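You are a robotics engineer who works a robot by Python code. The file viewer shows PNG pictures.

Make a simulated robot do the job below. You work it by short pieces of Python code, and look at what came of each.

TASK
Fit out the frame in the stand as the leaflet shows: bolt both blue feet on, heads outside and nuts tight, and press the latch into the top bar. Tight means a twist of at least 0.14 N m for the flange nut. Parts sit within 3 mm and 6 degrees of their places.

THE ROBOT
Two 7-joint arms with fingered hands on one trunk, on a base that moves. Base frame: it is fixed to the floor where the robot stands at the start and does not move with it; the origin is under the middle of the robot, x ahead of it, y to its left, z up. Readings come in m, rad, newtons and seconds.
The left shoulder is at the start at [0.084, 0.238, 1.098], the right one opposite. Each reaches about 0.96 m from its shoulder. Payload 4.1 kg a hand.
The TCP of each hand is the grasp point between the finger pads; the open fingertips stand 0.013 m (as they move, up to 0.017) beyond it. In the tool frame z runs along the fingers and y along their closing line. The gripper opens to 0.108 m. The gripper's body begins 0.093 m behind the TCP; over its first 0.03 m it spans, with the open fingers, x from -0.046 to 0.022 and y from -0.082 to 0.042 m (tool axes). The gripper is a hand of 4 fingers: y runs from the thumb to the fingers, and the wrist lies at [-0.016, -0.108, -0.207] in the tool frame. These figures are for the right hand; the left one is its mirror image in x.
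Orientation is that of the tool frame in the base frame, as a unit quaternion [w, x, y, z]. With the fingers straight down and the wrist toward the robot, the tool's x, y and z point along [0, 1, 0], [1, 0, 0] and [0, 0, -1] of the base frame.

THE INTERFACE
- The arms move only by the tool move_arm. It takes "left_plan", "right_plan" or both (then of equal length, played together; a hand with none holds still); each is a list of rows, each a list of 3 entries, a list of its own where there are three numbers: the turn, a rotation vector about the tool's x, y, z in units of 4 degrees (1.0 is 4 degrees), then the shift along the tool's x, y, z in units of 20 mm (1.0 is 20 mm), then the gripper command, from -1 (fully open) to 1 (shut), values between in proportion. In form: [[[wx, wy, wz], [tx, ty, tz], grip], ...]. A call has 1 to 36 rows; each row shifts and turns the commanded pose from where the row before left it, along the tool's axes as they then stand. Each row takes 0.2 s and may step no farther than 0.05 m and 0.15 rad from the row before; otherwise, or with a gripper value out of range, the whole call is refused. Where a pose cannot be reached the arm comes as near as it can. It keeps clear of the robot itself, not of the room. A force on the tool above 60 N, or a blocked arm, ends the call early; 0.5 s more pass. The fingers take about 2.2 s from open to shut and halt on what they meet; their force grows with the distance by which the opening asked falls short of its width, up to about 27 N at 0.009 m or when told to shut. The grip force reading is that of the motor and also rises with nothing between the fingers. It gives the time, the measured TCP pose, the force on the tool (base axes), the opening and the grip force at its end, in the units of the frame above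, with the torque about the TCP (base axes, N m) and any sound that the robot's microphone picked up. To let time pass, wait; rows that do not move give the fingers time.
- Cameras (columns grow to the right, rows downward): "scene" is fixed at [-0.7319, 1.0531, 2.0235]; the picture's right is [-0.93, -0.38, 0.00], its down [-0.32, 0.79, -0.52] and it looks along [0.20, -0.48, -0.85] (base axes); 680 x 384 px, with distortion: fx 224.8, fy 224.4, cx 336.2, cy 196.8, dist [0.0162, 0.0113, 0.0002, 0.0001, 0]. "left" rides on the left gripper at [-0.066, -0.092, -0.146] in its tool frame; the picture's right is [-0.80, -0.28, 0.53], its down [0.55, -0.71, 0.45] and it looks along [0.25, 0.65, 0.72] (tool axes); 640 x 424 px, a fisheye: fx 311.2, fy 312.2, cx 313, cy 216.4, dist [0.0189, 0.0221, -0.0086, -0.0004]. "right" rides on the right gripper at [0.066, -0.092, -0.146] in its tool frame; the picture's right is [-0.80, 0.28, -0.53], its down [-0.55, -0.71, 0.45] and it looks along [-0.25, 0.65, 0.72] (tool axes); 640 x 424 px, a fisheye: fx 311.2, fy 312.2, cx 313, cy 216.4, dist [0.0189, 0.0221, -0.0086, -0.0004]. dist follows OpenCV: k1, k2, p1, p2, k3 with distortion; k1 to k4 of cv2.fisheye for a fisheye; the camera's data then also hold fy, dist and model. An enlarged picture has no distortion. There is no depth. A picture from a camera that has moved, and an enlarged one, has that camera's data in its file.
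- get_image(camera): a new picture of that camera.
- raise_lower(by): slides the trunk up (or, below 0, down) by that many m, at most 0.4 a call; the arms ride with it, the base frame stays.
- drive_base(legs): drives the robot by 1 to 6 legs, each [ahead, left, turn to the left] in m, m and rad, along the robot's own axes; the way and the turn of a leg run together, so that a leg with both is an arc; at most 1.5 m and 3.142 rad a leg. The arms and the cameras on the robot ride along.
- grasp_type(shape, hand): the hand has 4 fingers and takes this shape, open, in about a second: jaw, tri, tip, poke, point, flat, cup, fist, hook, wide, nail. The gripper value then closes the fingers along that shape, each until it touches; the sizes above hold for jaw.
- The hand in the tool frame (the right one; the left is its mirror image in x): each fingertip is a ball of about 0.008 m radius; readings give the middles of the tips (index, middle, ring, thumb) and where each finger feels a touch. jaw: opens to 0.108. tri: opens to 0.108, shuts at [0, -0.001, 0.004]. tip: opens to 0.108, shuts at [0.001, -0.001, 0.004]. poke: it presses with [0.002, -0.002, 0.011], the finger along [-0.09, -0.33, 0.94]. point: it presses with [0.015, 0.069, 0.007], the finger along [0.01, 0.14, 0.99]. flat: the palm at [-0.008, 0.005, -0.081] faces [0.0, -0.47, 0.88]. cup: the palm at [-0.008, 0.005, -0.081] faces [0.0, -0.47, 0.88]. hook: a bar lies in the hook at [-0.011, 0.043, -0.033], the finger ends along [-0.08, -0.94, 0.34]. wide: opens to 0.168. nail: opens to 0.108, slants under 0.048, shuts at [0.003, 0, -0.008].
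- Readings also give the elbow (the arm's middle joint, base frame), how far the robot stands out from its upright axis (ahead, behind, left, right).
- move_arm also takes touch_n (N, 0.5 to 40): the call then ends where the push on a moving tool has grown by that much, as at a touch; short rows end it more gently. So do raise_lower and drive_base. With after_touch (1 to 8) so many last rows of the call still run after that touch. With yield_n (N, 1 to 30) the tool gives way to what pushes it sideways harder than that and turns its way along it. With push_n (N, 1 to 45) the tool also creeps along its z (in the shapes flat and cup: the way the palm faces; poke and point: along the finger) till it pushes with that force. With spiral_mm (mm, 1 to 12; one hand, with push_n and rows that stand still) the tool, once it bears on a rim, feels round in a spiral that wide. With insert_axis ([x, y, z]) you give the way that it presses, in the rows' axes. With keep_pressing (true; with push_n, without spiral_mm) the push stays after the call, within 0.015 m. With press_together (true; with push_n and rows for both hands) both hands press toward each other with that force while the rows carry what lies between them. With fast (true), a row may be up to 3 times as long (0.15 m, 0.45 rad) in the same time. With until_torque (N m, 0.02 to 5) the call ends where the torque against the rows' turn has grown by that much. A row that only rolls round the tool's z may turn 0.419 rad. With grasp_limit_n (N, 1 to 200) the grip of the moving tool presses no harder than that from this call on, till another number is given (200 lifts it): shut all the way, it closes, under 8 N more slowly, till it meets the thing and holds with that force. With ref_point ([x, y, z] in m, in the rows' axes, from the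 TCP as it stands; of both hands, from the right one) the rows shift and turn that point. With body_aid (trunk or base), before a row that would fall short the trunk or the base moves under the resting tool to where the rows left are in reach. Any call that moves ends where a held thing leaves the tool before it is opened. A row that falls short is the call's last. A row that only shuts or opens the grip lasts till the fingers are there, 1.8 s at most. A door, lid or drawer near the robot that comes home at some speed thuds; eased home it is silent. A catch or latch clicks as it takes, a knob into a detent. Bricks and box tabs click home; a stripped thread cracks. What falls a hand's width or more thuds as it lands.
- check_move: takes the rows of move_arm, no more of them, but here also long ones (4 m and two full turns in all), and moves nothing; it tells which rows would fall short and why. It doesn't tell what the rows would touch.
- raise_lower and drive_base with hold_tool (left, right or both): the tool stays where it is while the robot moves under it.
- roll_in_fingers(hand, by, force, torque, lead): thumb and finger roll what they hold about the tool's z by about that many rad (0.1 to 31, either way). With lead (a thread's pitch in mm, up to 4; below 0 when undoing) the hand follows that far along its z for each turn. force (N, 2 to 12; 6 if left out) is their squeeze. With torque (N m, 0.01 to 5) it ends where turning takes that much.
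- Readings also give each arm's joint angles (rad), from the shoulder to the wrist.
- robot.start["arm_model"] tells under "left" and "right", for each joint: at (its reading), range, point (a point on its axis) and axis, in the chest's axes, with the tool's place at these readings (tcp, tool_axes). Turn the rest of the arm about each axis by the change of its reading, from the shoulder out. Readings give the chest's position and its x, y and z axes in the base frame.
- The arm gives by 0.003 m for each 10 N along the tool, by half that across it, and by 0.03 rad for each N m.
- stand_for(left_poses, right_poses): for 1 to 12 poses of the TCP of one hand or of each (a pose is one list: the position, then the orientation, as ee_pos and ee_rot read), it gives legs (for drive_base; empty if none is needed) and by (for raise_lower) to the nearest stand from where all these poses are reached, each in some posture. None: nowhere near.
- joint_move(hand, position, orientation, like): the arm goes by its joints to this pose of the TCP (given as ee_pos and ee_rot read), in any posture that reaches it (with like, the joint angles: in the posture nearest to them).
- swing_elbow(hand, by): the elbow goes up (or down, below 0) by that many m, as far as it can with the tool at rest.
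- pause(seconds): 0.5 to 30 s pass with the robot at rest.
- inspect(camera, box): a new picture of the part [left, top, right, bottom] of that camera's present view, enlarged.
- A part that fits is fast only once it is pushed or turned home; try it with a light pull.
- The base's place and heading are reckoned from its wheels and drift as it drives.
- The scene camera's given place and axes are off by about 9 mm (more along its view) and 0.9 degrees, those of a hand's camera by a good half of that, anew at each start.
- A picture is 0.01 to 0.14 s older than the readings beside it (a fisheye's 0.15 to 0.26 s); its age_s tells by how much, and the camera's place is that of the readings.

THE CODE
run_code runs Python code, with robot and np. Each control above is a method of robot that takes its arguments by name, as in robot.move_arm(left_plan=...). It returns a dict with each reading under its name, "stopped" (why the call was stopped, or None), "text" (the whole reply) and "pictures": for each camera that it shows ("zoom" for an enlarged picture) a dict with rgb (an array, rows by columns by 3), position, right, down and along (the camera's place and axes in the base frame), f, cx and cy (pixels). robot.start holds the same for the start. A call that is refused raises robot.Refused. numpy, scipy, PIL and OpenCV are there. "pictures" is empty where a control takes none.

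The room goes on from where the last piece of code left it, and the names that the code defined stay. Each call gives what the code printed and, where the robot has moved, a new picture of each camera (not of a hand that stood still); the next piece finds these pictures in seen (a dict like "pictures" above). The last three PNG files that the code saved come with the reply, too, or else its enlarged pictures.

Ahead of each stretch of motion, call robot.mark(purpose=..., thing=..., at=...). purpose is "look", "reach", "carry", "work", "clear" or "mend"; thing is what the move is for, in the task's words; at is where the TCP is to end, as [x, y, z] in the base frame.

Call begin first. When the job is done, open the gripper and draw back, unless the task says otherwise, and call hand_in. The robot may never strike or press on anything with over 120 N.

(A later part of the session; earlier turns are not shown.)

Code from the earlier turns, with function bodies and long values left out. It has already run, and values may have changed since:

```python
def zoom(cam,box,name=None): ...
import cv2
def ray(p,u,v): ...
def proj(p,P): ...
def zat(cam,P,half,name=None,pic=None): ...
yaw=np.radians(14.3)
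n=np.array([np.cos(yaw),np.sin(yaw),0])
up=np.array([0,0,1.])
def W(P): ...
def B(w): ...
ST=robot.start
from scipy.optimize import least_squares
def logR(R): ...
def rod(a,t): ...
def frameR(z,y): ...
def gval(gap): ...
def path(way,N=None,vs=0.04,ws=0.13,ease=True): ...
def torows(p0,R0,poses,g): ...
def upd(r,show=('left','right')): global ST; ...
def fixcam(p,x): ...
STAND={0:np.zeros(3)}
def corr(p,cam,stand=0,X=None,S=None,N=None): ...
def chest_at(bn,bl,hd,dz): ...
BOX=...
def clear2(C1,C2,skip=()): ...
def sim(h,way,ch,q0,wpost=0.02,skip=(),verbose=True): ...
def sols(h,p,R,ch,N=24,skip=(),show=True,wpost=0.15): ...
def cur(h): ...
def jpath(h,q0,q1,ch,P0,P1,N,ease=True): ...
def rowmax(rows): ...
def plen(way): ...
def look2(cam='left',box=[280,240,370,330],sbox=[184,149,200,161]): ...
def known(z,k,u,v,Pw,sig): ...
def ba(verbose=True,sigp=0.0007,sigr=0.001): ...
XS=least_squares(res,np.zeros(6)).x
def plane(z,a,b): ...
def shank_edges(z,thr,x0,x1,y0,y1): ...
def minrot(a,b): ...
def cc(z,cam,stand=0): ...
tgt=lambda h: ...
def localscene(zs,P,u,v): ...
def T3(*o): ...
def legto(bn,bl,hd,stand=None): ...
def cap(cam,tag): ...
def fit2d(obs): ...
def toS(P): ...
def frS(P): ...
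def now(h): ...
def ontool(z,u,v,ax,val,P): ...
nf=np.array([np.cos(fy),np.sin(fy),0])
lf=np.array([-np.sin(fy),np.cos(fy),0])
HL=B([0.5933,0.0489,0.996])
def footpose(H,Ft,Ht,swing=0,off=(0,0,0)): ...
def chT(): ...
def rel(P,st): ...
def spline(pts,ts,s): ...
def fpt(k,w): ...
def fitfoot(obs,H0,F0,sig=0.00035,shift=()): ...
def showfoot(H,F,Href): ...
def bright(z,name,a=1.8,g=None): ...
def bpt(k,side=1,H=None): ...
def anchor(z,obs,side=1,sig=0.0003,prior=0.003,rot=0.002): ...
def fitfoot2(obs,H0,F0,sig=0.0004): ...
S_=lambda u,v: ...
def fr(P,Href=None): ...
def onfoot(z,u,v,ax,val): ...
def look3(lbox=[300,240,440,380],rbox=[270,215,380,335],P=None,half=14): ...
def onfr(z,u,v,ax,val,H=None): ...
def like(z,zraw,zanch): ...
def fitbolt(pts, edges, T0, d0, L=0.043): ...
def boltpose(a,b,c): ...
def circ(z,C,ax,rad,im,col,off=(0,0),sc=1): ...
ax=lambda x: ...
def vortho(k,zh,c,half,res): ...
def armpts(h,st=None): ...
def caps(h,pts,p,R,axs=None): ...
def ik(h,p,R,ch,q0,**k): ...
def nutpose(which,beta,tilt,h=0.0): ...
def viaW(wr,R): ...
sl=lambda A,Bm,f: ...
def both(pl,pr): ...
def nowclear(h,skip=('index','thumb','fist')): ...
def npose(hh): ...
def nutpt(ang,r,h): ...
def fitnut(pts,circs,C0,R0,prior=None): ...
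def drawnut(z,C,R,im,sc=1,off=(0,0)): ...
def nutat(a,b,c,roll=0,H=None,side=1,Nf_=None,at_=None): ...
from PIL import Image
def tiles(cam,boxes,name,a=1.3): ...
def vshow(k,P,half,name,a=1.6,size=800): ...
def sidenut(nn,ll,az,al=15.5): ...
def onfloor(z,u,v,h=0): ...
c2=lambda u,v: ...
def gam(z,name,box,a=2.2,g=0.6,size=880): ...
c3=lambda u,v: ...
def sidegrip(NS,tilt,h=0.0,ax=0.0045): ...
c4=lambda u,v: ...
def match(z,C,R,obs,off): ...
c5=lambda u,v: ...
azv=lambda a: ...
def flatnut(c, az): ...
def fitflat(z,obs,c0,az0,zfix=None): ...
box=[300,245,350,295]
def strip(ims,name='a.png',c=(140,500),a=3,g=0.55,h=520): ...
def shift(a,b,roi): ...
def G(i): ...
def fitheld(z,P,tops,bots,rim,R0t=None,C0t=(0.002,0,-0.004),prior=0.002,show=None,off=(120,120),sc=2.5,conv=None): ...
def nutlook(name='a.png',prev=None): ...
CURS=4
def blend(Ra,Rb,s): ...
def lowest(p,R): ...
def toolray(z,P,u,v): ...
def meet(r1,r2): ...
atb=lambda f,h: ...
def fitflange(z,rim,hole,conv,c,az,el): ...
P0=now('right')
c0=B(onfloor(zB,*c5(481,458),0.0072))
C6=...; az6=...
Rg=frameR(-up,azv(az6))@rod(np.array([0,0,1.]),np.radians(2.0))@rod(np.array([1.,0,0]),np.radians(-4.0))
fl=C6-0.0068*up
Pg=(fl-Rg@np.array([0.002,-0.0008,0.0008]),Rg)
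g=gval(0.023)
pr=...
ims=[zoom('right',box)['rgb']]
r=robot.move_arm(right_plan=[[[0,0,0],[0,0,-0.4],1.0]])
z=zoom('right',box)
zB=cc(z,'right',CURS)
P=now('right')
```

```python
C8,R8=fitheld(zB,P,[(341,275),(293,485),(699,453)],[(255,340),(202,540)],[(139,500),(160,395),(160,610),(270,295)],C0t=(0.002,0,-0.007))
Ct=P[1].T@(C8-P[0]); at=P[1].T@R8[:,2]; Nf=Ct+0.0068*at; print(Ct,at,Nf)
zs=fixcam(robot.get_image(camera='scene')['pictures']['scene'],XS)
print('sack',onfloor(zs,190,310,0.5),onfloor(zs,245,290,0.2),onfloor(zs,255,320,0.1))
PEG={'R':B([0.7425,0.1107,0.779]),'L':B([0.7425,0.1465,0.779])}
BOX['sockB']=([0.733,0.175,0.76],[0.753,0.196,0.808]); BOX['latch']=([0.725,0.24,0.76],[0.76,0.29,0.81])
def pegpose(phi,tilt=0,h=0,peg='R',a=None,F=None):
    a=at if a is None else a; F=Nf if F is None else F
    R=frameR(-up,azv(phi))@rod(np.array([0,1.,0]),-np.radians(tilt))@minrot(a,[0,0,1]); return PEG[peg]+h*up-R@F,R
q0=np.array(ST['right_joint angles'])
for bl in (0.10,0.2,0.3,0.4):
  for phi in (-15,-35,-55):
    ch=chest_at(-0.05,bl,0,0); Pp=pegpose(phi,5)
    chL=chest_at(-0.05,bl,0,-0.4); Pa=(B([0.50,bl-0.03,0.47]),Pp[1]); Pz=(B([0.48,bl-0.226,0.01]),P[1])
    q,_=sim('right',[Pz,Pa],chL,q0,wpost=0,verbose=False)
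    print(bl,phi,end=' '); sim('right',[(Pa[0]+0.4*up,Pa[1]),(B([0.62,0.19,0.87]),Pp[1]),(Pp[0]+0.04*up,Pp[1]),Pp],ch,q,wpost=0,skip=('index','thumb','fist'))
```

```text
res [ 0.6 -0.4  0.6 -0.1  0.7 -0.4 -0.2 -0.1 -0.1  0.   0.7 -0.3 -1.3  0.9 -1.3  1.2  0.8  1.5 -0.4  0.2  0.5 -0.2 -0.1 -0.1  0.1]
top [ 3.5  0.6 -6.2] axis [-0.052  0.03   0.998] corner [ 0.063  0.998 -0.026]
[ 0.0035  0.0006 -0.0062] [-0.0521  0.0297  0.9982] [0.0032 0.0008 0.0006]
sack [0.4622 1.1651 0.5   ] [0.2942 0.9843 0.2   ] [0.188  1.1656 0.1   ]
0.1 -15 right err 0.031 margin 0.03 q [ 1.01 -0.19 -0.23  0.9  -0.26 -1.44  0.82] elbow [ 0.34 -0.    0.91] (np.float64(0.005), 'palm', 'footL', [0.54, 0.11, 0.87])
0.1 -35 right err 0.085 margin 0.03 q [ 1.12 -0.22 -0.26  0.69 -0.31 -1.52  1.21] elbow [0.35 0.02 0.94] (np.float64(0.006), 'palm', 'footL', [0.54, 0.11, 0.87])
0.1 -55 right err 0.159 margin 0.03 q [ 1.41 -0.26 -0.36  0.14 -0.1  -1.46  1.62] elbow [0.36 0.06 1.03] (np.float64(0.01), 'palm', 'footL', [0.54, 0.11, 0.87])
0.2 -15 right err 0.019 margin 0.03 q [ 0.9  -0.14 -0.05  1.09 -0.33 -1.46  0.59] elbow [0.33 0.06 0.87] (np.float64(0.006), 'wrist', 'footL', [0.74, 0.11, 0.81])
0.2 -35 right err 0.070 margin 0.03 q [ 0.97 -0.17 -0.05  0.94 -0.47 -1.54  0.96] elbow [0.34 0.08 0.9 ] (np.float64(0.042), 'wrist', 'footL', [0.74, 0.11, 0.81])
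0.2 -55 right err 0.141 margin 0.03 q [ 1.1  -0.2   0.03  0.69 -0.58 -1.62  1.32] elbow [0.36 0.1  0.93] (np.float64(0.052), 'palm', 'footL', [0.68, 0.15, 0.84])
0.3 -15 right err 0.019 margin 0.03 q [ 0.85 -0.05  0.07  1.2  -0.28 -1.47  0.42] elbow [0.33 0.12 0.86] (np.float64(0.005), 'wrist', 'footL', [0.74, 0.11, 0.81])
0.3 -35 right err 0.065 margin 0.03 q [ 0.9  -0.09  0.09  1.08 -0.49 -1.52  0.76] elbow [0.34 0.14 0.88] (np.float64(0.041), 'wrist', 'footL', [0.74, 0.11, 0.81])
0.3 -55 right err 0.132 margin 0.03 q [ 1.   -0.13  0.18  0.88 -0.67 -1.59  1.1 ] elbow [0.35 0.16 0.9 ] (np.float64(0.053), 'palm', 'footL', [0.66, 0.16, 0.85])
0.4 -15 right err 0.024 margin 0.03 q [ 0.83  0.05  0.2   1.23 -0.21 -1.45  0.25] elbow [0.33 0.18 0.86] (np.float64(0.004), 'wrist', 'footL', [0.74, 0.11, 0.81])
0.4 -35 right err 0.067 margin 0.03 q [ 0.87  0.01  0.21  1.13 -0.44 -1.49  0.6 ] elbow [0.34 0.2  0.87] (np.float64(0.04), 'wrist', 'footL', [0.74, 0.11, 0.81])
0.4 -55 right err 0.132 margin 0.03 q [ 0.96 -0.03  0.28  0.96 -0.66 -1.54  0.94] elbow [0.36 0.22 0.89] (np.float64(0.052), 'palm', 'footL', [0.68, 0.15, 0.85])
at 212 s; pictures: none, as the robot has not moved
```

```python
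bl=0.25; phi=-32
ch=chest_at(-0.05,bl,0,0); Pp=pegpose(phi,5); chL=chest_at(-0.05,bl,0,-0.4); Pa=(B([0.52,bl-0.06,0.47]),Pp[1]); Pz=(B([0.48,bl-0.226,0.01]),P[1])
q,out=sim('right',[Pz,Pa],chL,q0,wpost=0); print(np.array([o[0] for o in out])[::3].round(2))
q,out=sim('right',[(Pa[0]+0.4*up,Pa[1]),(B([0.62,0.19,0.87]),Pp[1]),(Pp[0]+0.04*up,Pp[1]),Pp],ch,q,wpost=0,skip=('index','thumb','fist')); print(np.array([o[0] for o in out])[::2].round(2))
```

```text
right err 0.053 margin 0.03 q [ 0.62 -0.37 -0.24  1.81 -0.83 -1.98  0.58] elbow [0.23 0.18 0.42] (np.float64(0.036), 'thumb', 'stray', [0.48, 0.03, 0.04])
[[ 0.04  0.33 -0.69  1.41 -0.4  -0.87  1.32]
 [ 0.08  0.31 -0.69  1.66 -0.33 -1.18  1.22]
 [ 0.15  0.25 -0.67  1.83 -0.31 -1.48  1.15]
 [ 0.27  0.16 -0.65  1.93 -0.31 -1.76  1.09]
 [ 0.43  0.04 -0.6   1.95 -0.34 -1.98  1.02]
 [ 0.55 -0.34 -0.31  1.85 -0.74 -1.98  0.65]]
right err 0.025 margin 0.03 q [ 0.92 -0.14  0.04  1.04 -0.48 -1.52  0.79] elbow [0.34 0.11 0.88] (np.float64(0.036), 'wrist', 'footL', [0.74, 0.11, 0.81])
[[ 0.68 -0.37 -0.19  1.72 -0.78 -1.98  0.62]
 [ 0.8  -0.35 -0.1   1.53 -0.69 -1.92  0.68]
 [ 0.86 -0.28 -0.03  1.39 -0.61 -1.82  0.71]
 [ 0.91 -0.2   0.02  1.24 -0.54 -1.7   0.73]
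 [ 0.96 -0.13  0.05  1.07 -0.48 -1.57  0.77]]
at 212 s; pictures: none, as the robot has not moved
```

```python
atT=np.array([0.0,-np.sin(np.radians(7)),np.cos(np.radians(7))]); NfT=np.array([0,-0.001,0.0035])+0.0066*atT
Pthr=nutat(0,-21,0,Nf_=NfT,at_=atT); Phd=(HL+0.0155*lf,frameR(-lf,nf))
def bestsol(h,P_,ch,skip=('index','thumb','fist')):
    o=sols(h,*P_,ch,N=10,skip=skip,show=False); o=[x for x in o if x[3][0]>0.005]
    return (round(o[0][1],2),o[0][0].round(1).tolist(),o[0][2].round(2).tolist(),float(o[0][3][0])) if o else None
for bn,bl,dz in [(-0.05,0.10,0.15),(-0.05,0.2,0.0),(-0.05,0.2,0.15),(0.0,0.2,0.15),(-0.05,0.3,0.15)]:
    ch=chest_at(bn,bl,0,dz); print(bn,bl,dz)
    for phi,t in ((-30,5),(-10,15)): print('   peg',phi,t,bestsol('right',pegpose(phi,t),ch))
    print('   thread',bestsol('right',Pthr,ch)); print('   head',bestsol('left',Phd,ch))
```

```text
-0.05 0.1 0.15
   peg -30 5 (np.float64(0.31), [1.2, -0.1, -1.4, 0.4, 0.7, -1.1, 1.6], [0.36, -0.0, 1.09], 0.026)
   peg -10 15 (np.float64(0.31), [1.2, -0.1, -1.4, 0.4, 0.6, -1.0, 1.2], [0.36, -0.01, 1.09], 0.026)
   thread (np.float64(0.41), [0.7, 0.5, -1.1, 0.8, 0.4, 1.6, 0.9], [0.31, -0.25, 1.0], 0.047)
   head (np.float64(0.83), [0.9, 0.8, -1.3, 1.5, -2.0, -0.3, -1.5], [0.32, 0.54, 1.1], 0.042)
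-0.05 0.2 0.0
   peg -30 5 (np.float64(0.38), [1.0, 0.2, -0.7, 1.1, 0.2, -1.6, 1.2], [0.37, -0.03, 0.91], 0.023)
   peg -10 15 (np.float64(0.49), [1.1, 0.3, -1.0, 1.2, 0.4, -1.5, 1.1], [0.39, -0.07, 0.95], 0.008)
   thread (np.float64(0.65), [0.7, 0.7, -0.7, 1.2, 0.2, 1.4, 1.2], [0.28, -0.24, 0.88], 0.047)
   head (np.float64(0.66), [1.2, 0.7, -1.5, 1.7, -1.0, -0.4, -2.3], [0.39, 0.59, 1.03], 0.042)
-0.05 0.2 0.15
   peg -30 5 (np.float64(0.55), [1.0, 0.1, -1.0, 0.8, 0.3, -1.3, 1.4], [0.36, -0.02, 1.04], 0.028)
   peg -10 15 (np.float64(0.57), [1.0, 0.2, -1.1, 0.8, 0.3, -1.2, 1.1], [0.36, -0.02, 1.04], 0.025)
   thread (np.float64(0.23), [0.7, 0.5, -1.1, 0.7, 0.4, 1.8, 1.0], [0.3, -0.18, 1.01], 0.047)
   head (np.float64(0.93), [0.9, 0.5, -1.2, 1.4, -1.8, -0.2, -1.8], [0.34, 0.56, 1.05], 0.042)
0.0 0.2 0.15
   peg -30 5 (np.float64(0.51), [0.8, 0.1, -0.7, 1.1, -0.0, -1.4, 1.3], [0.36, -0.02, 0.98], 0.029)
   peg -10 15 (np.float64(0.62), [0.8, 0.2, -1.0, 1.1, 0.2, -1.4, 1.1], [0.38, -0.06, 1.0], 0.015)
   thread (np.float64(0.38), [0.5, 0.6, -0.9, 1.0, 0.2, 1.6, 1.0], [0.29, -0.22, 0.98], 0.047)
   head (np.float64(0.62), [0.4, 0.2, -0.8, 1.8, 0.3, -0.3, 1.7], [0.24, 0.49, 0.9], 0.042)
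-0.05 0.3 0.15
   peg -30 5 (np.float64(0.55), [0.8, 0.1, -0.5, 0.9, -0.1, -1.3, 1.1], [0.32, 0.06, 0.99], 0.035)
   peg -10 15 (np.float64(0.88), [1.0, 0.5, -1.4, 1.1, 0.6, -1.1, 1.3], [0.37, -0.03, 1.09], 0.018)
   thread None
   head (np.float64(0.64), [0.8, 0.2, -1.0, 1.2, -2.0, -0.1, -1.9], [0.33, 0.56, 1.0], 0.042)
at 212 s; pictures: none, as the robot has not moved
```

```python
ref=zB['rgb']; P0=now('right')
robot.mark(purpose='mend',thing='flange nut (carry it up to the holder)',at=[float(x) for x in B([0.51,-0.03,0.44])])
r=robot.move_arm(right_plan=torows(*P0,[(P0[0]+0.012*up,P0[1]),(P0[0]+0.03*up-0.005*n,P0[1])],1.0),grasp_limit_n=3); upd(r,show=())
r=robot.raise_lower(by=0.4); upd(r,show=('right',))
if not r['stopped']:
    r=robot.drive_base(legs=[legto(-0.022,0.203,0)]); upd(r); print(ST['right_fingertips'],W([*ST['robot x, y, heading'][:2],0]),np.degrees(ST['robot x, y, heading'][2]-yaw))
CURS=5; STAND[5]=STAND[4].copy()
z=nutlook(prev=ref)
```

```text
t 212.5 stopped: None
  > right_touch: [[0.0019, 0.0054, -0.0061], -, -, [0.0011, -0.0076, -0.006]]
  > right joints allow a turn about the tool's z of: [0.175, -6.283]
t 217.9 stopped: None
right W [ 0.4775 -0.1257  0.4375] F(W) [-0.4351  0.3173  0.6   ] T(W) [0.0219 0.0048 0.01  ] gap 0.0087 gf 2.9 elbowW [ 0.0568 -0.2582  0.7297] q [0.026, 0.379, -0.679, 1.454, -0.391, -0.857, 1.323]
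  > right_touch: [[0.0011, 0.0061, -0.0049], -, -, [0.0014, -0.0069, -0.0072]]
t 219.8 stopped: None
left W [0.515  0.3772 1.0002] F(W) [ 0.3135 -0.3895  0.9   ] T(W) [-0.0144  0.0243 -0.01  ] gap 0.0602 gf 0.0 elbowW [0.1299 0.697  0.8185] q [0.127, 0.752, -0.087, 2.491, 0.864, -0.791, 1.642]
right W [ 0.5096 -0.0349  0.4386] F(W) [-0.2717 -1.0659 -0.6   ] T(W) [-0.0097  0.0025  0.    ] gap 0.0087 gf 2.9 elbowW [ 0.0896 -0.161   0.7296] q [0.026, 0.38, -0.679, 1.456, -0.389, -0.857, 1.323]
  > right_touch: [[0.0022, 0.0051, -0.0053], -, -, [0.0009, -0.0069, -0.0072]]
[[0.0031, 0.0111, -0.0073], [-0.0092, -0.003, -0.058], [-0.0279, -0.0071, -0.0655], [0.0008, -0.013, -0.009]] [-0.0184  0.2012  0.    ] 0.25312799632290917
nut [-2.43  9.74] thumb [1.7  2.22] index [-5.86 14.89]
at 220 s; pictures: scene, right, left, a.png
```

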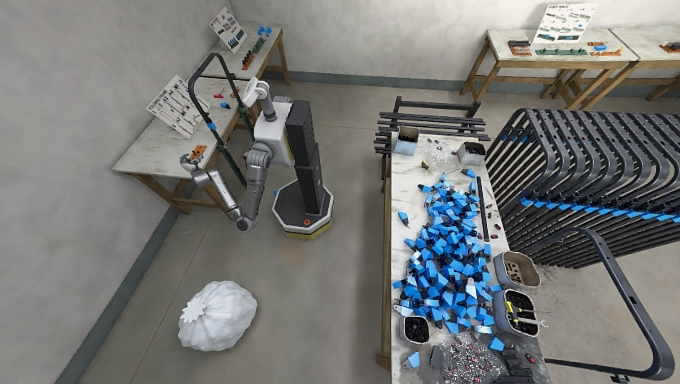

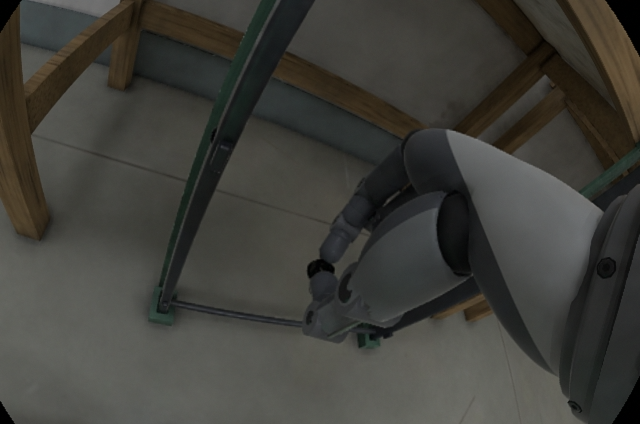

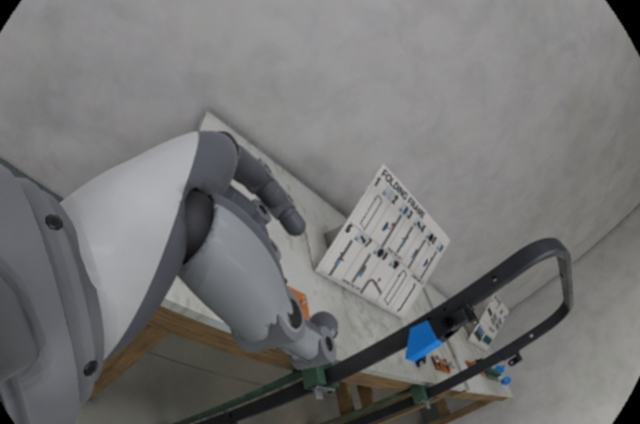

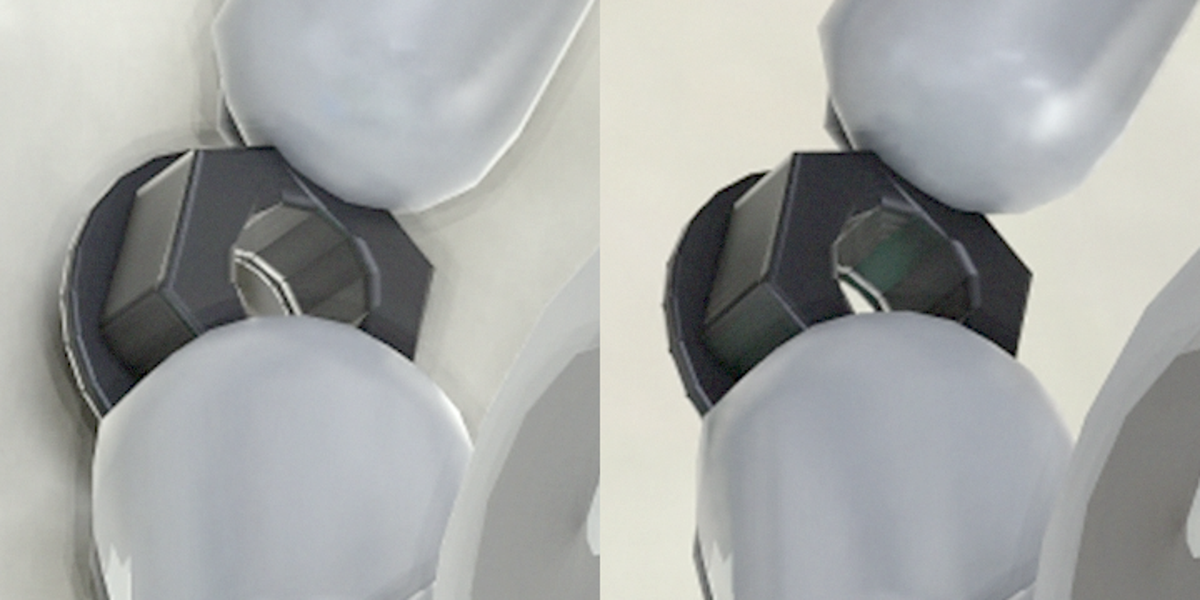

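```python
def markpts(z,pts,name,a=1.8,g=0.7,size=960,box=None):
    box=box or [0,0,640,640]; J=gam(z,name,box,a,g,size); sc=size/(box[2]-box[0])
    for k,X in pts.items():
        p=(proj(z,X)[0]-np.array(box[:2])+0.5)*sc-0.5; cv2.circle(J,tuple(p.round().astype(int)),3,(255,0,0),-1); cv2.putText(J,str(k),tuple((p+5).astype(int)),0,0.5,(255,255,0),1)
    Image.fromarray(J).save(name); return J
z=zat('left',HL+0.005*up,30); zL=cc(z,'left',CURS)
markpts(zL,{k:bpt(k) for k in ('a','b','c','ab','bb','kf','sh','lh','stb','stfo')}|{'head':HL+0.02*lf},'a.png')
z=zat('left',B([0.58,-0.44,1.01]),20); zL2=cc(z,'left',CURS)
markpts(zL2,{'a':B([0.5782,-0.4547,1.0289]),'b':B([0.5782,-0.4266,1.0289]),'hole':B([0.590,-0.4475,0.997])},'b.png');
```

```text
at 220 s; pictures: a.png, b.png
```

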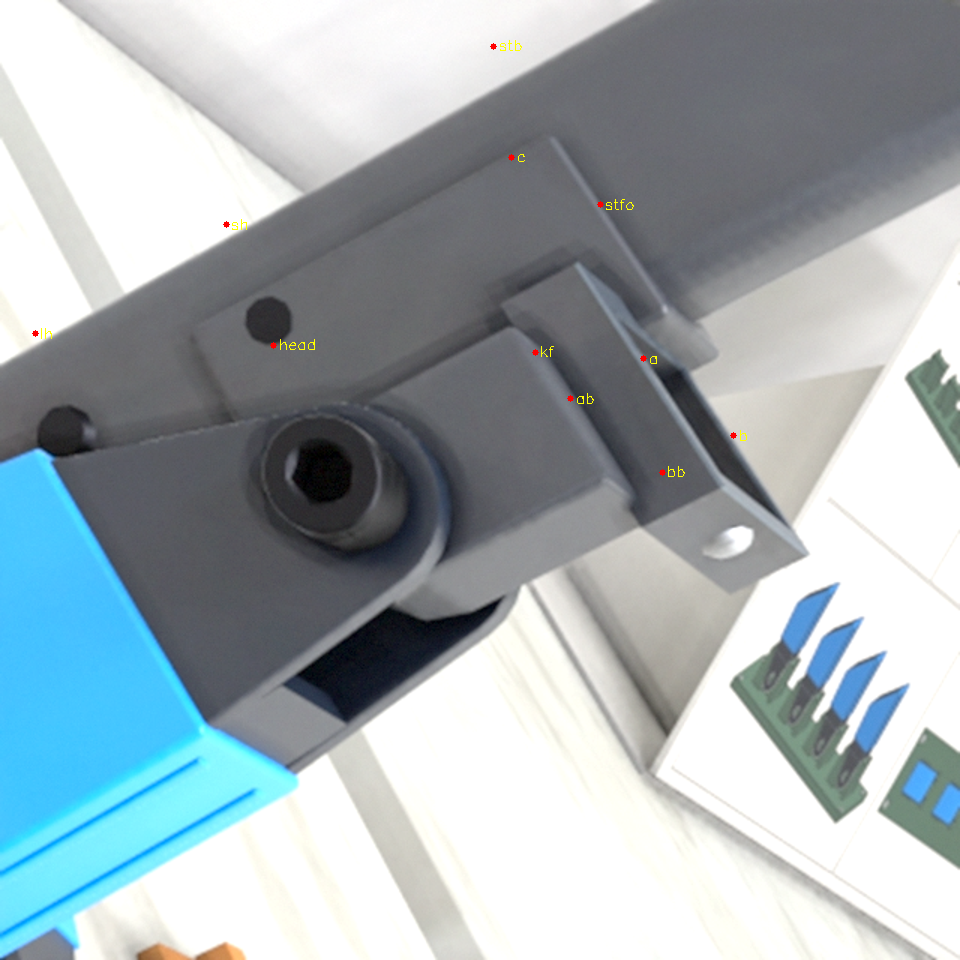

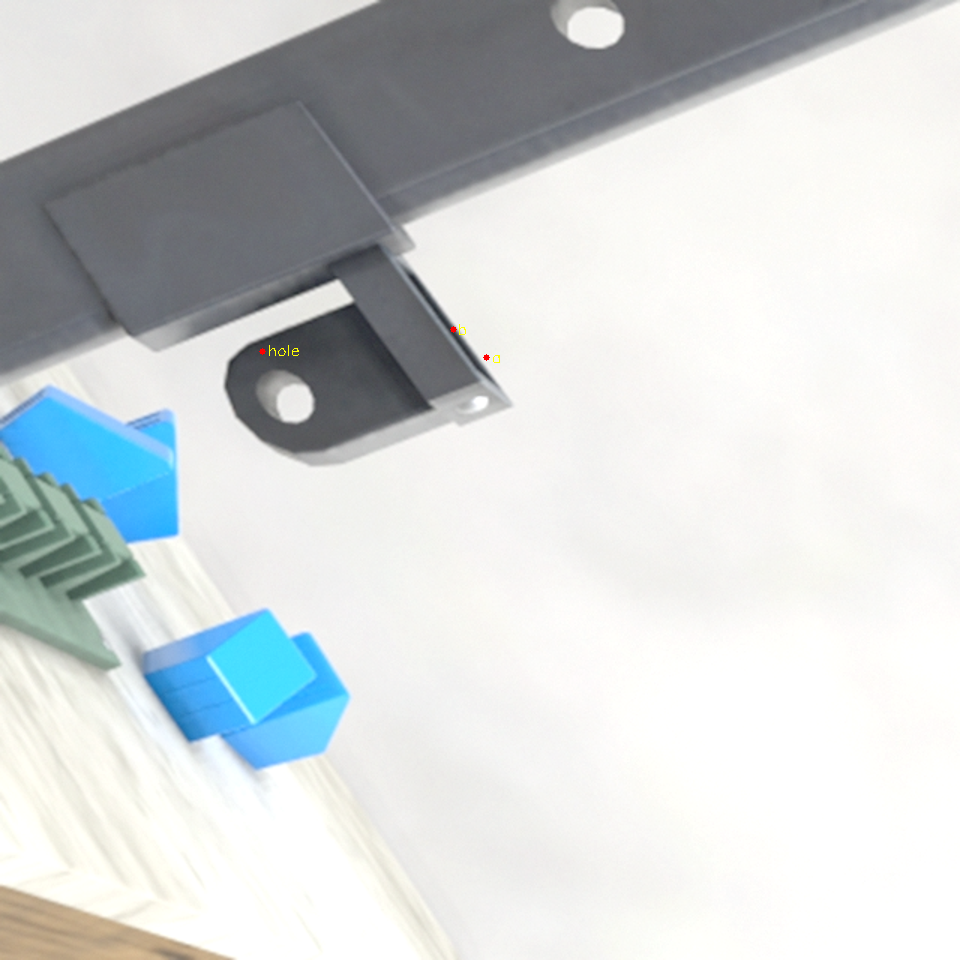

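```python
def fitstand(obs,k,sig=0.0005,show=True):
    def f(S):
        r=[]
        for z,cam,X,u,v,w in obs:
            q=corr(z,cam,S=np.array(S)); o,d=ray(q,u,v); e=X-o; r+=list((e-d*(e@d))/(sig*w))
        return np.r_[r,(S[:2]-STAND[k][:2])/0.03,(S[2]-STAND[k][2])/0.02]
    s=least_squares(f,STAND[k],x_scale=1e-3)
    if show: print('stand',s.x.round(4),'res mm',np.round(np.linalg.norm(s.fun[:-3].reshape(-1,3),axis=1)*sig*1000*np.array([o[5] for o in obs]),1))
    return s.x
zr1=zat('left',HL+0.005*up,30); zr2=zat('left',B([0.58,-0.44,1.01]),20)
o1={'a':(723,478),'b':(808,552),'c':(578,264),'ab':(641,526),'bb':(729,591),'kf':(607,480),'kb':(511,327),'sh':(268,320),'lh':(66,431),'stb':(552,138),'stfo':(665,309)}
obs=[(zr1,'left',bpt(k),*c5(*p),1) for k,p in o1.items()]+[(zr2,'left',B([0.5782,-0.4547,1.0289]),*c5(512,404),3),(zr2,'left',B([0.5782,-0.4266,1.0289]),*c5(481,380),3),(zr2,'left',B([0.590,-0.4475,0.997]),*c5(285,396),3)]
S5=fitstand(obs,5); STAND[5]=S5
bx=rod(up,S5[2])@np.array([*ST['robot x, y, heading'][:2],0])+np.array([S5[0],S5[1],0]); print(W(bx),np.degrees(ST['robot x, y, heading'][2]+S5[2]-yaw)); print(W(now('right')[0]),W(now('left')[0]))
```

```text
stand [ 0.0135  0.0094 -0.0198] res mm [0.9 0.4 0.5 0.5 0.2 0.6 0.3 0.5 0.8 0.5 0.3 0.9 0.9 0.8]
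[0.001  0.2073 0.    ] -0.8826015135863673
[ 0.5237 -0.0394  0.438 ] [0.5381 0.3723 0.9999]
at 220 s; pictures: 777_zoom.png, 779_zoom.png
```

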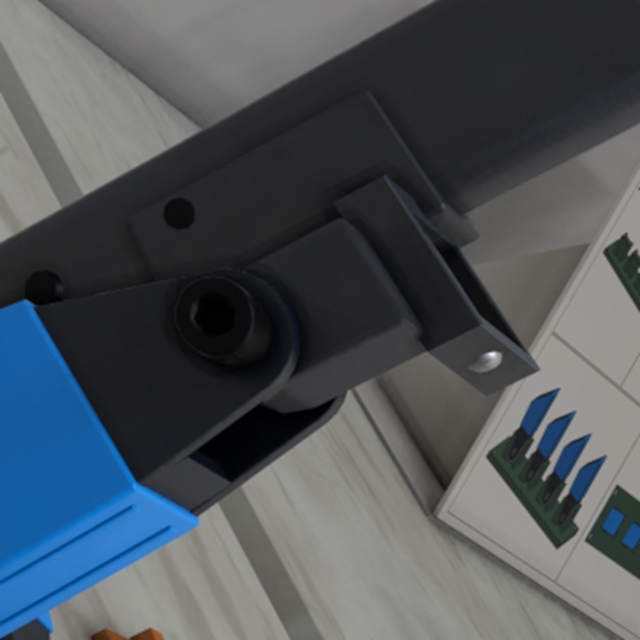

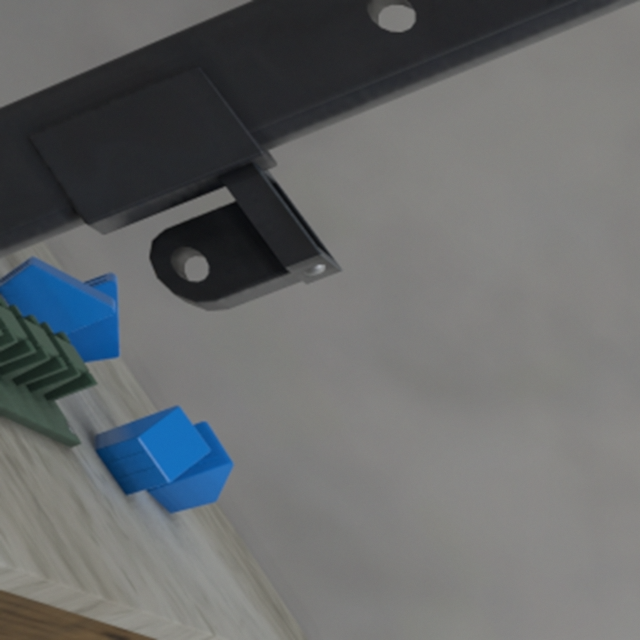

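```python
P0=now('right'); z=zoom('right',box); zB=cc(z,'right',CURS); J=gam(zB,'a.png',[120,120,520,520],2.6,0.55,1000)
Rp=pegpose(-30,4,a=np.array([-0.05,-0.12,0.99]))[1]
def pitch(R,deg): return R@rod(np.array([1.,0,0]),np.radians(-deg))
for pt in (0,20,35):
    way=[P0,(B([0.50,0.09,0.64]),pitch(blend(P0[1],Rp,0.5),pt*0.7)),(B([0.55,0.17,0.83]),pitch(Rp,pt)),(B([0.67,0.16,0.845]),pitch(Rp,pt*0.5)),(PEG['R']+0.035*up,Rp)]
    q,out=sim('right',way,chT(),ST['right_joint angles'],wpost=0,skip=())
    pr=path(way,vs=0.035); rows=torows(*P0,pr,1.0); print(pt,len(rows),robot.check_move(right_plan=rows)['text'][:300],both([now('left')]*len(pr),pr))
print(Rp.T@up)
```

```text
right err 0.016 margin 0.03 q [ 0.8  -0.12 -0.27  1.35 -0.47 -1.66  0.88] elbow [0.35 0.06 0.84] (np.float64(0.033), 'index', 'standL', [0.52, -0.01, 0.49])
0 21 every row is in reach
right fingertips at the last pose, as now bent (base frame): [[0.684, 0.295, 0.823], [0.661, 0.289, 0.872], [0.652, 0.273, 0.88], [0.659, 0.299, 0.822]] (np.float64(0.055), 'thumb', 'wrist', 16)
right err 0.000 margin 0.20 q [ 0.8  -0.12 -0.27  1.35 -0.47 -1.66  0.88] elbow [0.35 0.06 0.84] (np.float64(0.035), 'index', 'standL', [0.52, -0.01, 0.49])
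20 21 every row is in reach
right fingertips at the last pose, as now bent (base frame): [[0.684, 0.295, 0.823], [0.661, 0.289, 0.872], [0.652, 0.273, 0.88], [0.659, 0.299, 0.822]] (np.float64(0.056), 'thumb', 'wrist', 16)
right err 0.000 margin 0.14 q [ 0.8  -0.21 -0.14  1.32 -0.59 -1.6   0.8 ] elbow [0.34 0.09 0.84] (np.float64(0.037), 'index', 'standL', [0.52, -0.01, 0.49])
35 21 every row is in reach
right fingertips at the last pose, as now bent (base frame): [[0.684, 0.294, 0.823], [0.661, 0.289, 0.872], [0.652, 0.273, 0.88], [0.659, 0.299, 0.822]] (np.float64(0.061), 'thumb', 'wrist', 17)
[-0.0197  0.1201 -0.9926]
at 220 s; pictures: scene, a.png
```

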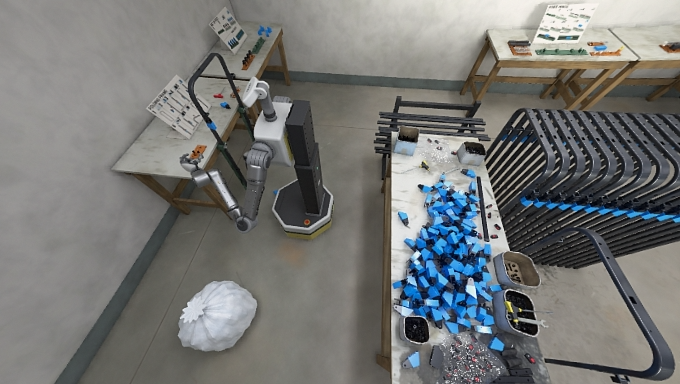

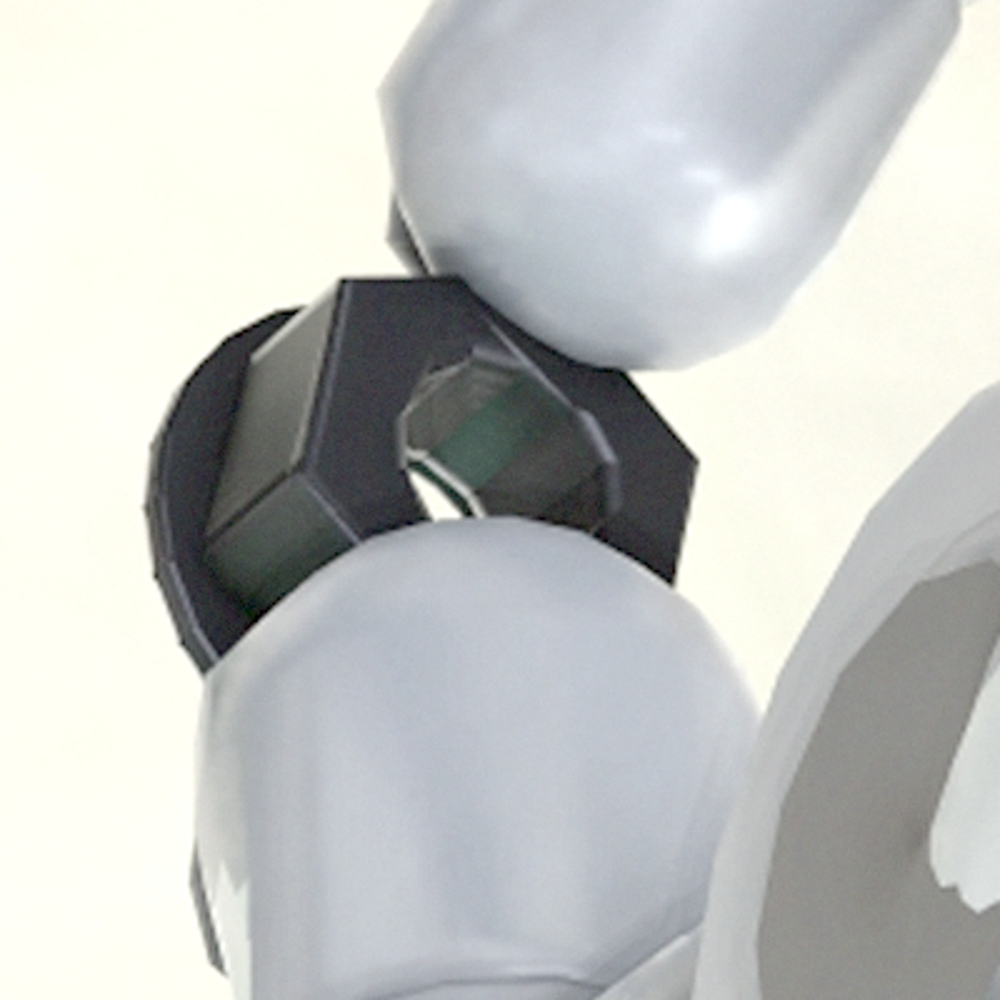

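```python
C8,R8=fitheld(zB,P0,[(342,278),(305,468),(697,459)],[(253,357),(207,543)],[(146,510),(165,410),(172,620),(260,321)],C0t=(0.002,0,-0.007))
Ct=P0[1].T@(C8-P0[0]); at=P0[1].T@R8[:,2]; Nf=Ct+0.0068*at; print(Ct,at,Nf)
for s in (1,-1): print('rim',s,(P0[1].T@(C8+R8@nutpt(90-90*s,0.0083,0.0068)-P0[0])*1000).round(1))
pl_=robot.get_image(camera='left')['pictures']['left']; print(proj(cc(pl_,'left',CURS),P0[0]))
zs=zat('scene',P0[0],12,'b.png')
```

```text
res [ 1.  -0.3  0.9 -0.2  0.8 -0.5 -0.3 -0.2 -0.1 -0.1  0.6 -0.4 -1.4  0.6 -1.3  1.1  0.4  1.6 -0.4  0.4  0.4 -0.3 -0.1  0.2  0.1]
top [ 3.3  1.  -5.8] axis [-0.064 -0.086  0.994] corner [0.029 0.996 0.088]
[ 0.0033  0.001  -0.0058] [-0.0636 -0.0865  0.9942] [0.0028 0.0004 0.001 ]
rim 1 [3.1 8.7 1.7]
rim -1 [ 2.6 -7.9  0.2]
[[261.8848 455.961 ]]
at 220 s; pictures: b.png
```

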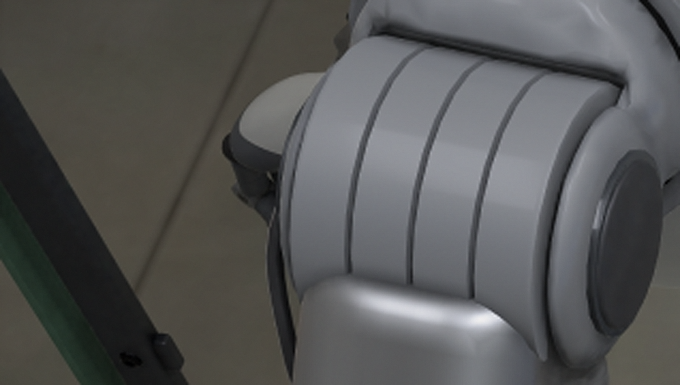

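```python
ref=zB['rgb']
Pp=pegpose(-30,3); Rp=Pp[1]
way=[P0,(B([0.495,0.09,0.64]),pitch(blend(P0[1],Rp,0.5),14)),(B([0.545,0.17,0.83]),pitch(Rp,20)),(B([0.67,0.16,0.845]),pitch(Rp,10)),(Pp[0]+0.03*up,Rp)]
sim('right',way,chT(),ST['right_joint angles'],wpost=0,skip=())
def smooth(pr,P0,it=2):
    ps=[P0[0]]+[p for p,R in pr]
    for _ in range(it): ps=[ps[0]]+[0.25*ps[i-1]+0.5*ps[i]+0.25*ps[i+1] for i in range(1,len(ps)-1)]+[ps[-1]]
    return [(p,R) for p,(_,R) in zip(ps[1:],pr)]
pr=smooth(path(way,vs=0.035),P0)
robot.mark(purpose='mend',thing='flange nut (set it on its peg for a fingertip grip)',at=[float(x) for x in Pp[0]])
r=robot.move_arm(right_plan=torows(*P0,pr,1.0)); upd(r,show=('right',)); print(ST['right_fingertips'])
z=nutlook('b.png',prev=ref)
P=now('right'); z=zoom('right',[250,225,350,325]); zA=cc(z,'right',CURS)
markpts(zA,{'pegR':PEG['R']+0.006*up,'pegL':PEG['L']+0.006*up,'nutL':B([0.7354,0.1586,0.7758])},'a.png',1.3,0.8);
```

```text
right err 0.000 margin 0.19 q [ 0.79 -0.12 -0.25  1.37 -0.43 -1.66  0.88] elbow [0.35 0.06 0.84] (np.float64(0.029), 'wrist', 'headL', [0.74, 0.11, 0.81])
t 223.0 stopped: stopped in row 14 (right hand): the held thing left the tool; the commanded pose is now the measured one
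right W [0.5097 0.1475 0.7712] F(W) [-0.1235 -0.4845  0.7   ] T(W) [-0.0025 -0.0097 -0.01  ] gap 0.0 gf 3.1 elbowW [ 0.1773 -0.0104  0.7296] q [0.286, 0.01, -0.881, 1.962, -0.838, -1.81, 1.114]
  > right joints allow a turn about the tool's z of: [0.175, -6.283]
  > heard: thud
  > stopped in row 14 (right hand): the held thing left the tool; the commanded pose is now the measured one
[[0.0026, 0.0073, -0.0077], [-0.0094, -0.0047, -0.0522], [-0.0273, -0.008, -0.0601], [0.0026, -0.0075, -0.0081]]
nut None thumb None index None
at 224 s; pictures: scene, right, b.png, a.png
```

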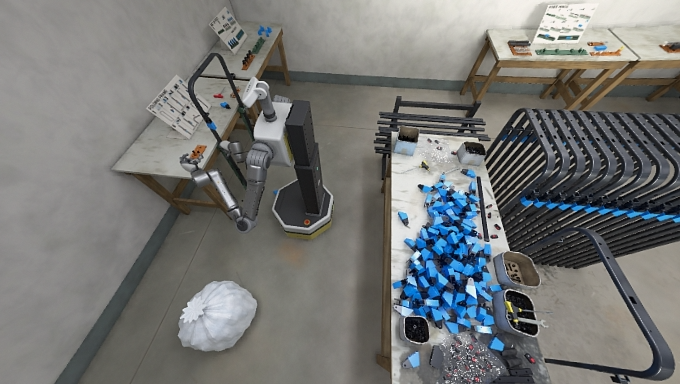

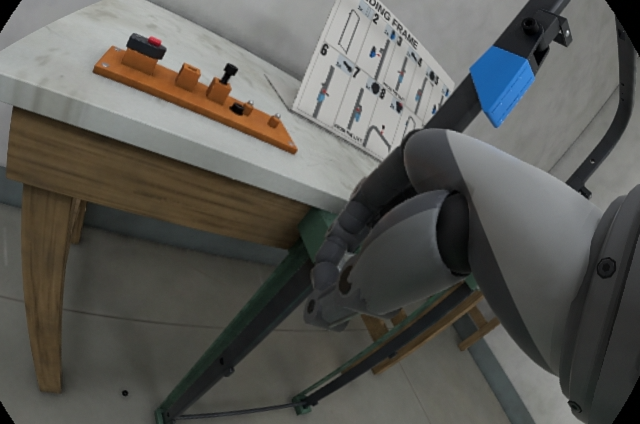

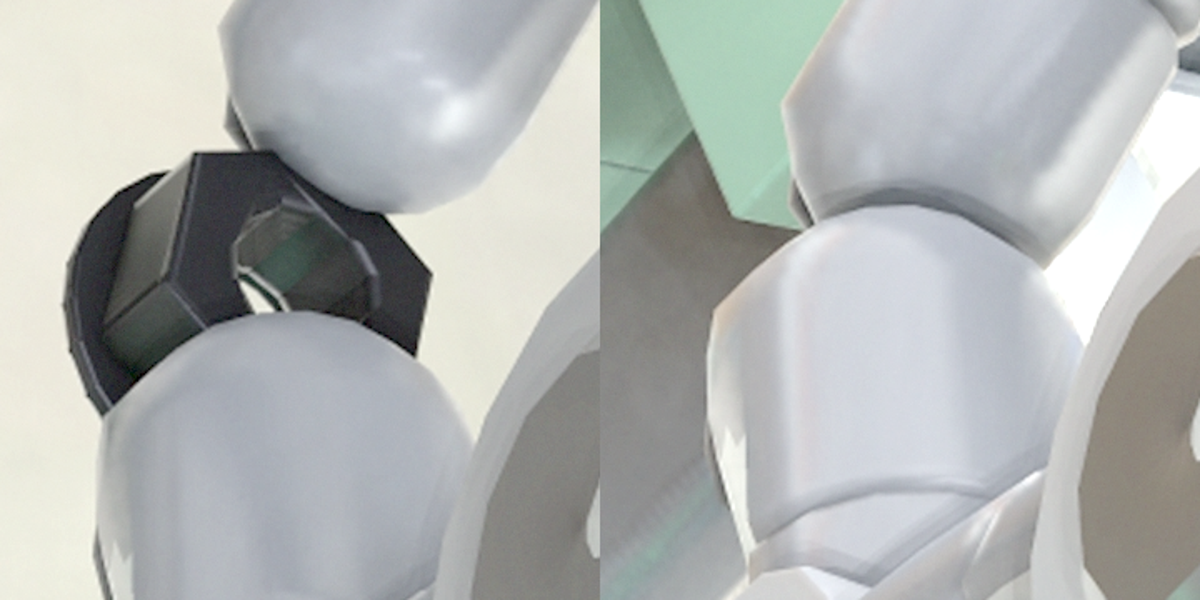

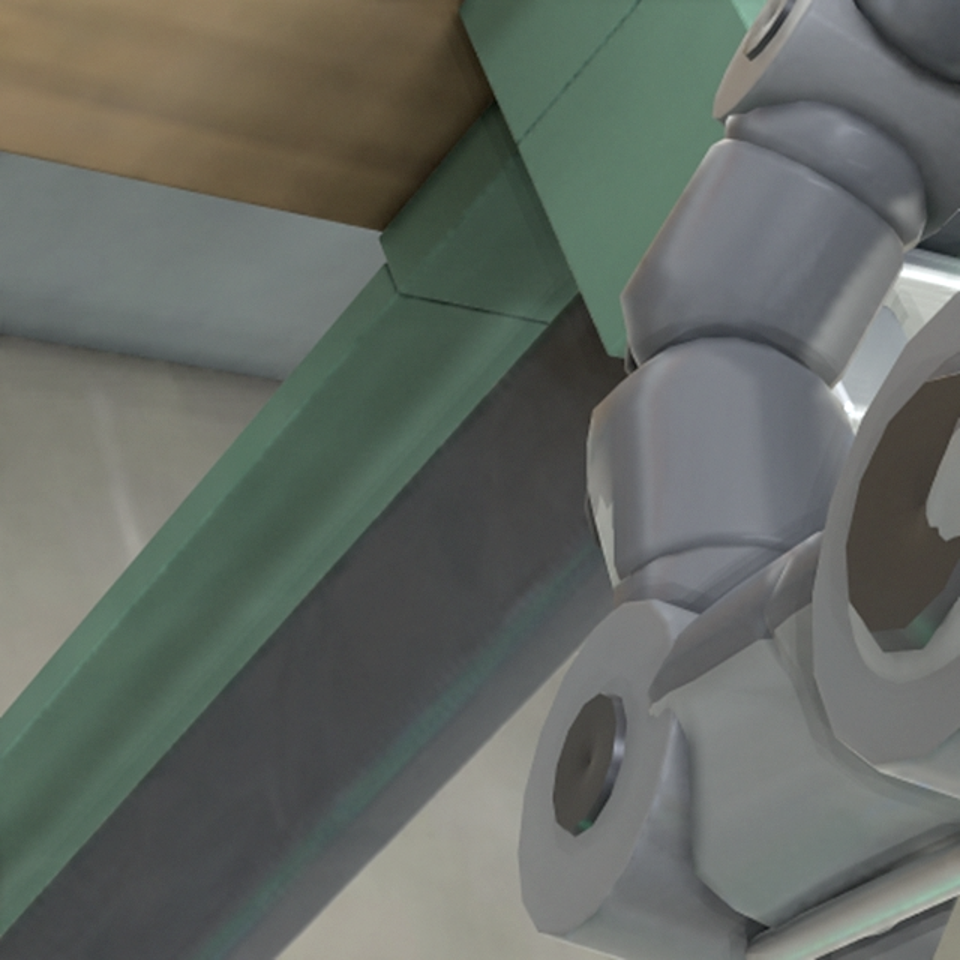

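```python
z=zoom('right',[114,383,134,403]); zB=cc(z,'right',CURS); gam(zB,'a.png',[210,210,430,430],2.5,0.6,880)
z=zoom('right',[20,300,200,424]); zA=cc(z,'right',CURS); gam(zA,'b.png',[0,0,640,640],2.0,0.8,960)
print(cap('right','S5 below table'))
Pf=B(onfloor(zB,320,320,0.006)); print(W(Pf))
zs=zat('scene',Pf,14,'c.png')
```

```text
17
[0.6989 0.1304 0.006 ]
at 224 s; pictures: a.png, b.png, c.png
```

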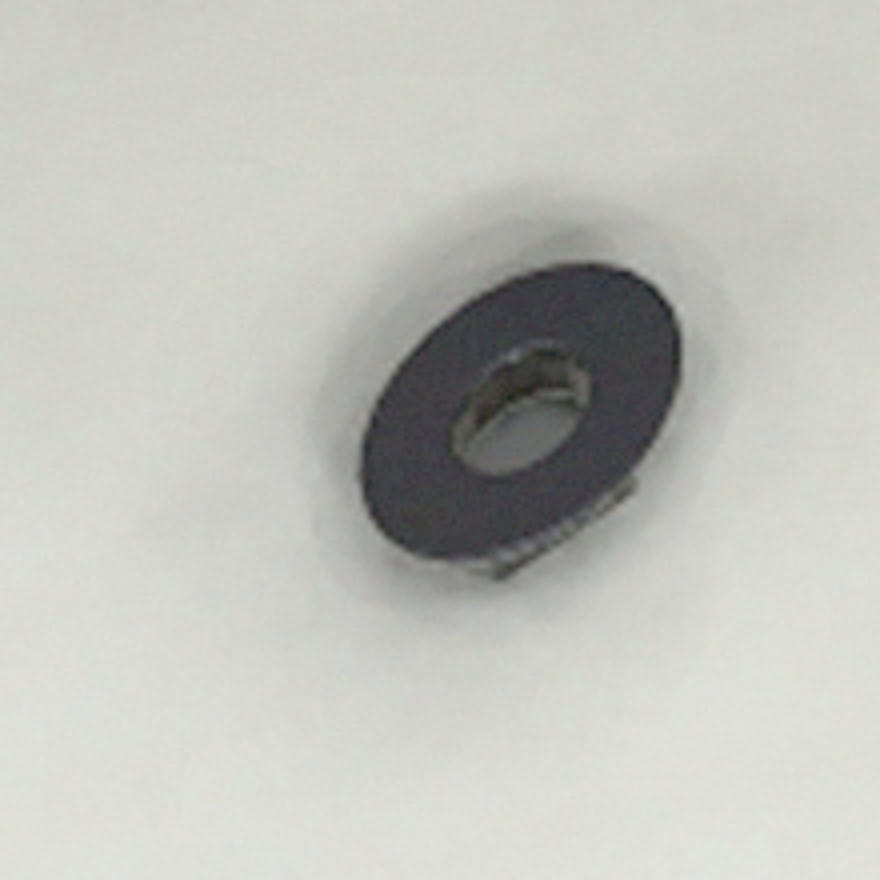

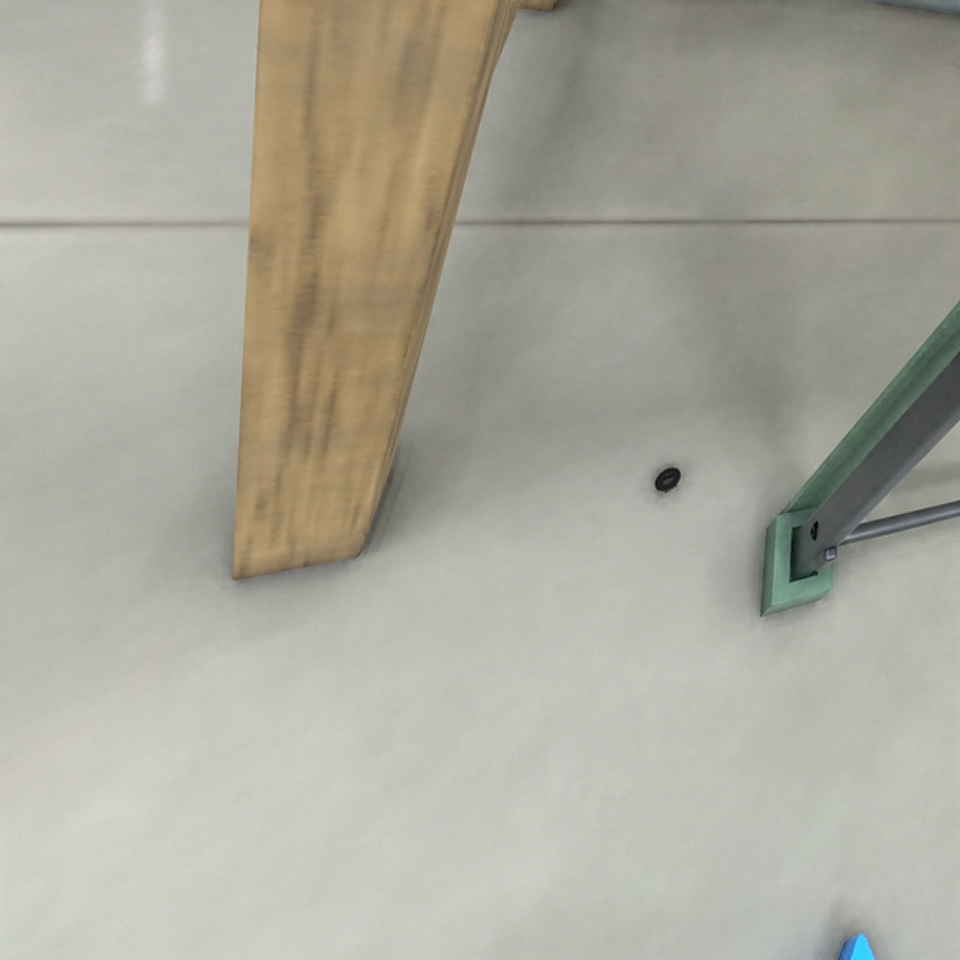

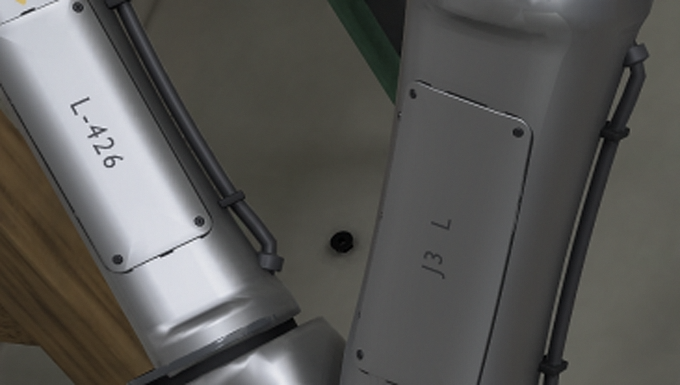

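```python
cfn,an=fitflange(zB,[(362,480),(375,410),(450,320),(540,270),(600,262),(660,295),(684,355),(665,425),(590,505),(500,553),(430,560),(385,535)],[(452,440),(520,352),(592,385),(530,462)],c3,B(onfloor(zB,*c3(523,410),0.008)),160,16)
print('cam',W(zB['position']))
print('table leg',onfloor(zA,*c5(233,580)),onfloor(zA,*c5(360,556)),'stand foot',onfloor(zA,*c5(762,617)),onfloor(zA,*c5(826,598)),onfloor(zA,*c5(768,530),0.0),onfloor(zA,*c5(778,515),0.03))
print('stray',onfloor(zA,*c5(862,935),0.02))
```

```text
2.80948037074782 [0.6993 0.1265 0.0081] [180.8245  50.6764]
cam [0.4336 0.2712 0.8685]
table leg [0.6894 0.348  0.    ] [0.6891 0.2936 0.    ] stand foot [0.5918 0.0497 0.    ] [0.5919 0.0033 0.    ] [0.6497 0.0493 0.    ] [0.6512 0.0503 0.03  ]
stray [ 0.3991 -0.017   0.02  ]
at 224 s; pictures: none, as the robot has not moved
```

```python
zsr=zat('scene',cfn,6); print(zsr['f'],zsr['cx'],zsr['cy'],zsr['rgb'].shape,zB['cx'],zB['cy'],zB['f'])
g_=zsr['rgb'].astype(float).mean(2); yy,xx=np.where(g_[150:240,290:390]<35); u0,v0=xx.mean()+290,yy.mean()+150; print(u0,v0)
bx_=[int(u0)-30,int(v0)-30,int(u0)+30,int(v0)+30]; Js=gam(zsr,'c.png',bx_,3.0,0.6,660); zsc=fixcam(zsr,XS)
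out=[]
for a in (up,an):
    J=gam(zB,'a.png',[210,210,430,430],2.5,0.6,660); K=Js.copy()
    x=np.cross(a,n); x/=np.linalg.norm(x); R=np.stack([x,np.cross(a,x),a],1); C=cfn-0.0068*a
    drawnut(zB,C,R,J,3,np.array([210,210]))
    off=np.array(bx_[:2])+proj(zsc,cfn-0.002*a)[0]-np.array([u0,v0]); drawnut(zsc,C,R,K,11,off)
    out.append(np.hstack([J,K]))
Image.fromarray(np.vstack(out)).save('a.png')
```

```text
3555.0 1825.0 189.8 (385, 680, 3) 2175.8 -1409.2 2387.5
344.5 238.58333333333331
at 224 s; pictures: c.png, a.png
```

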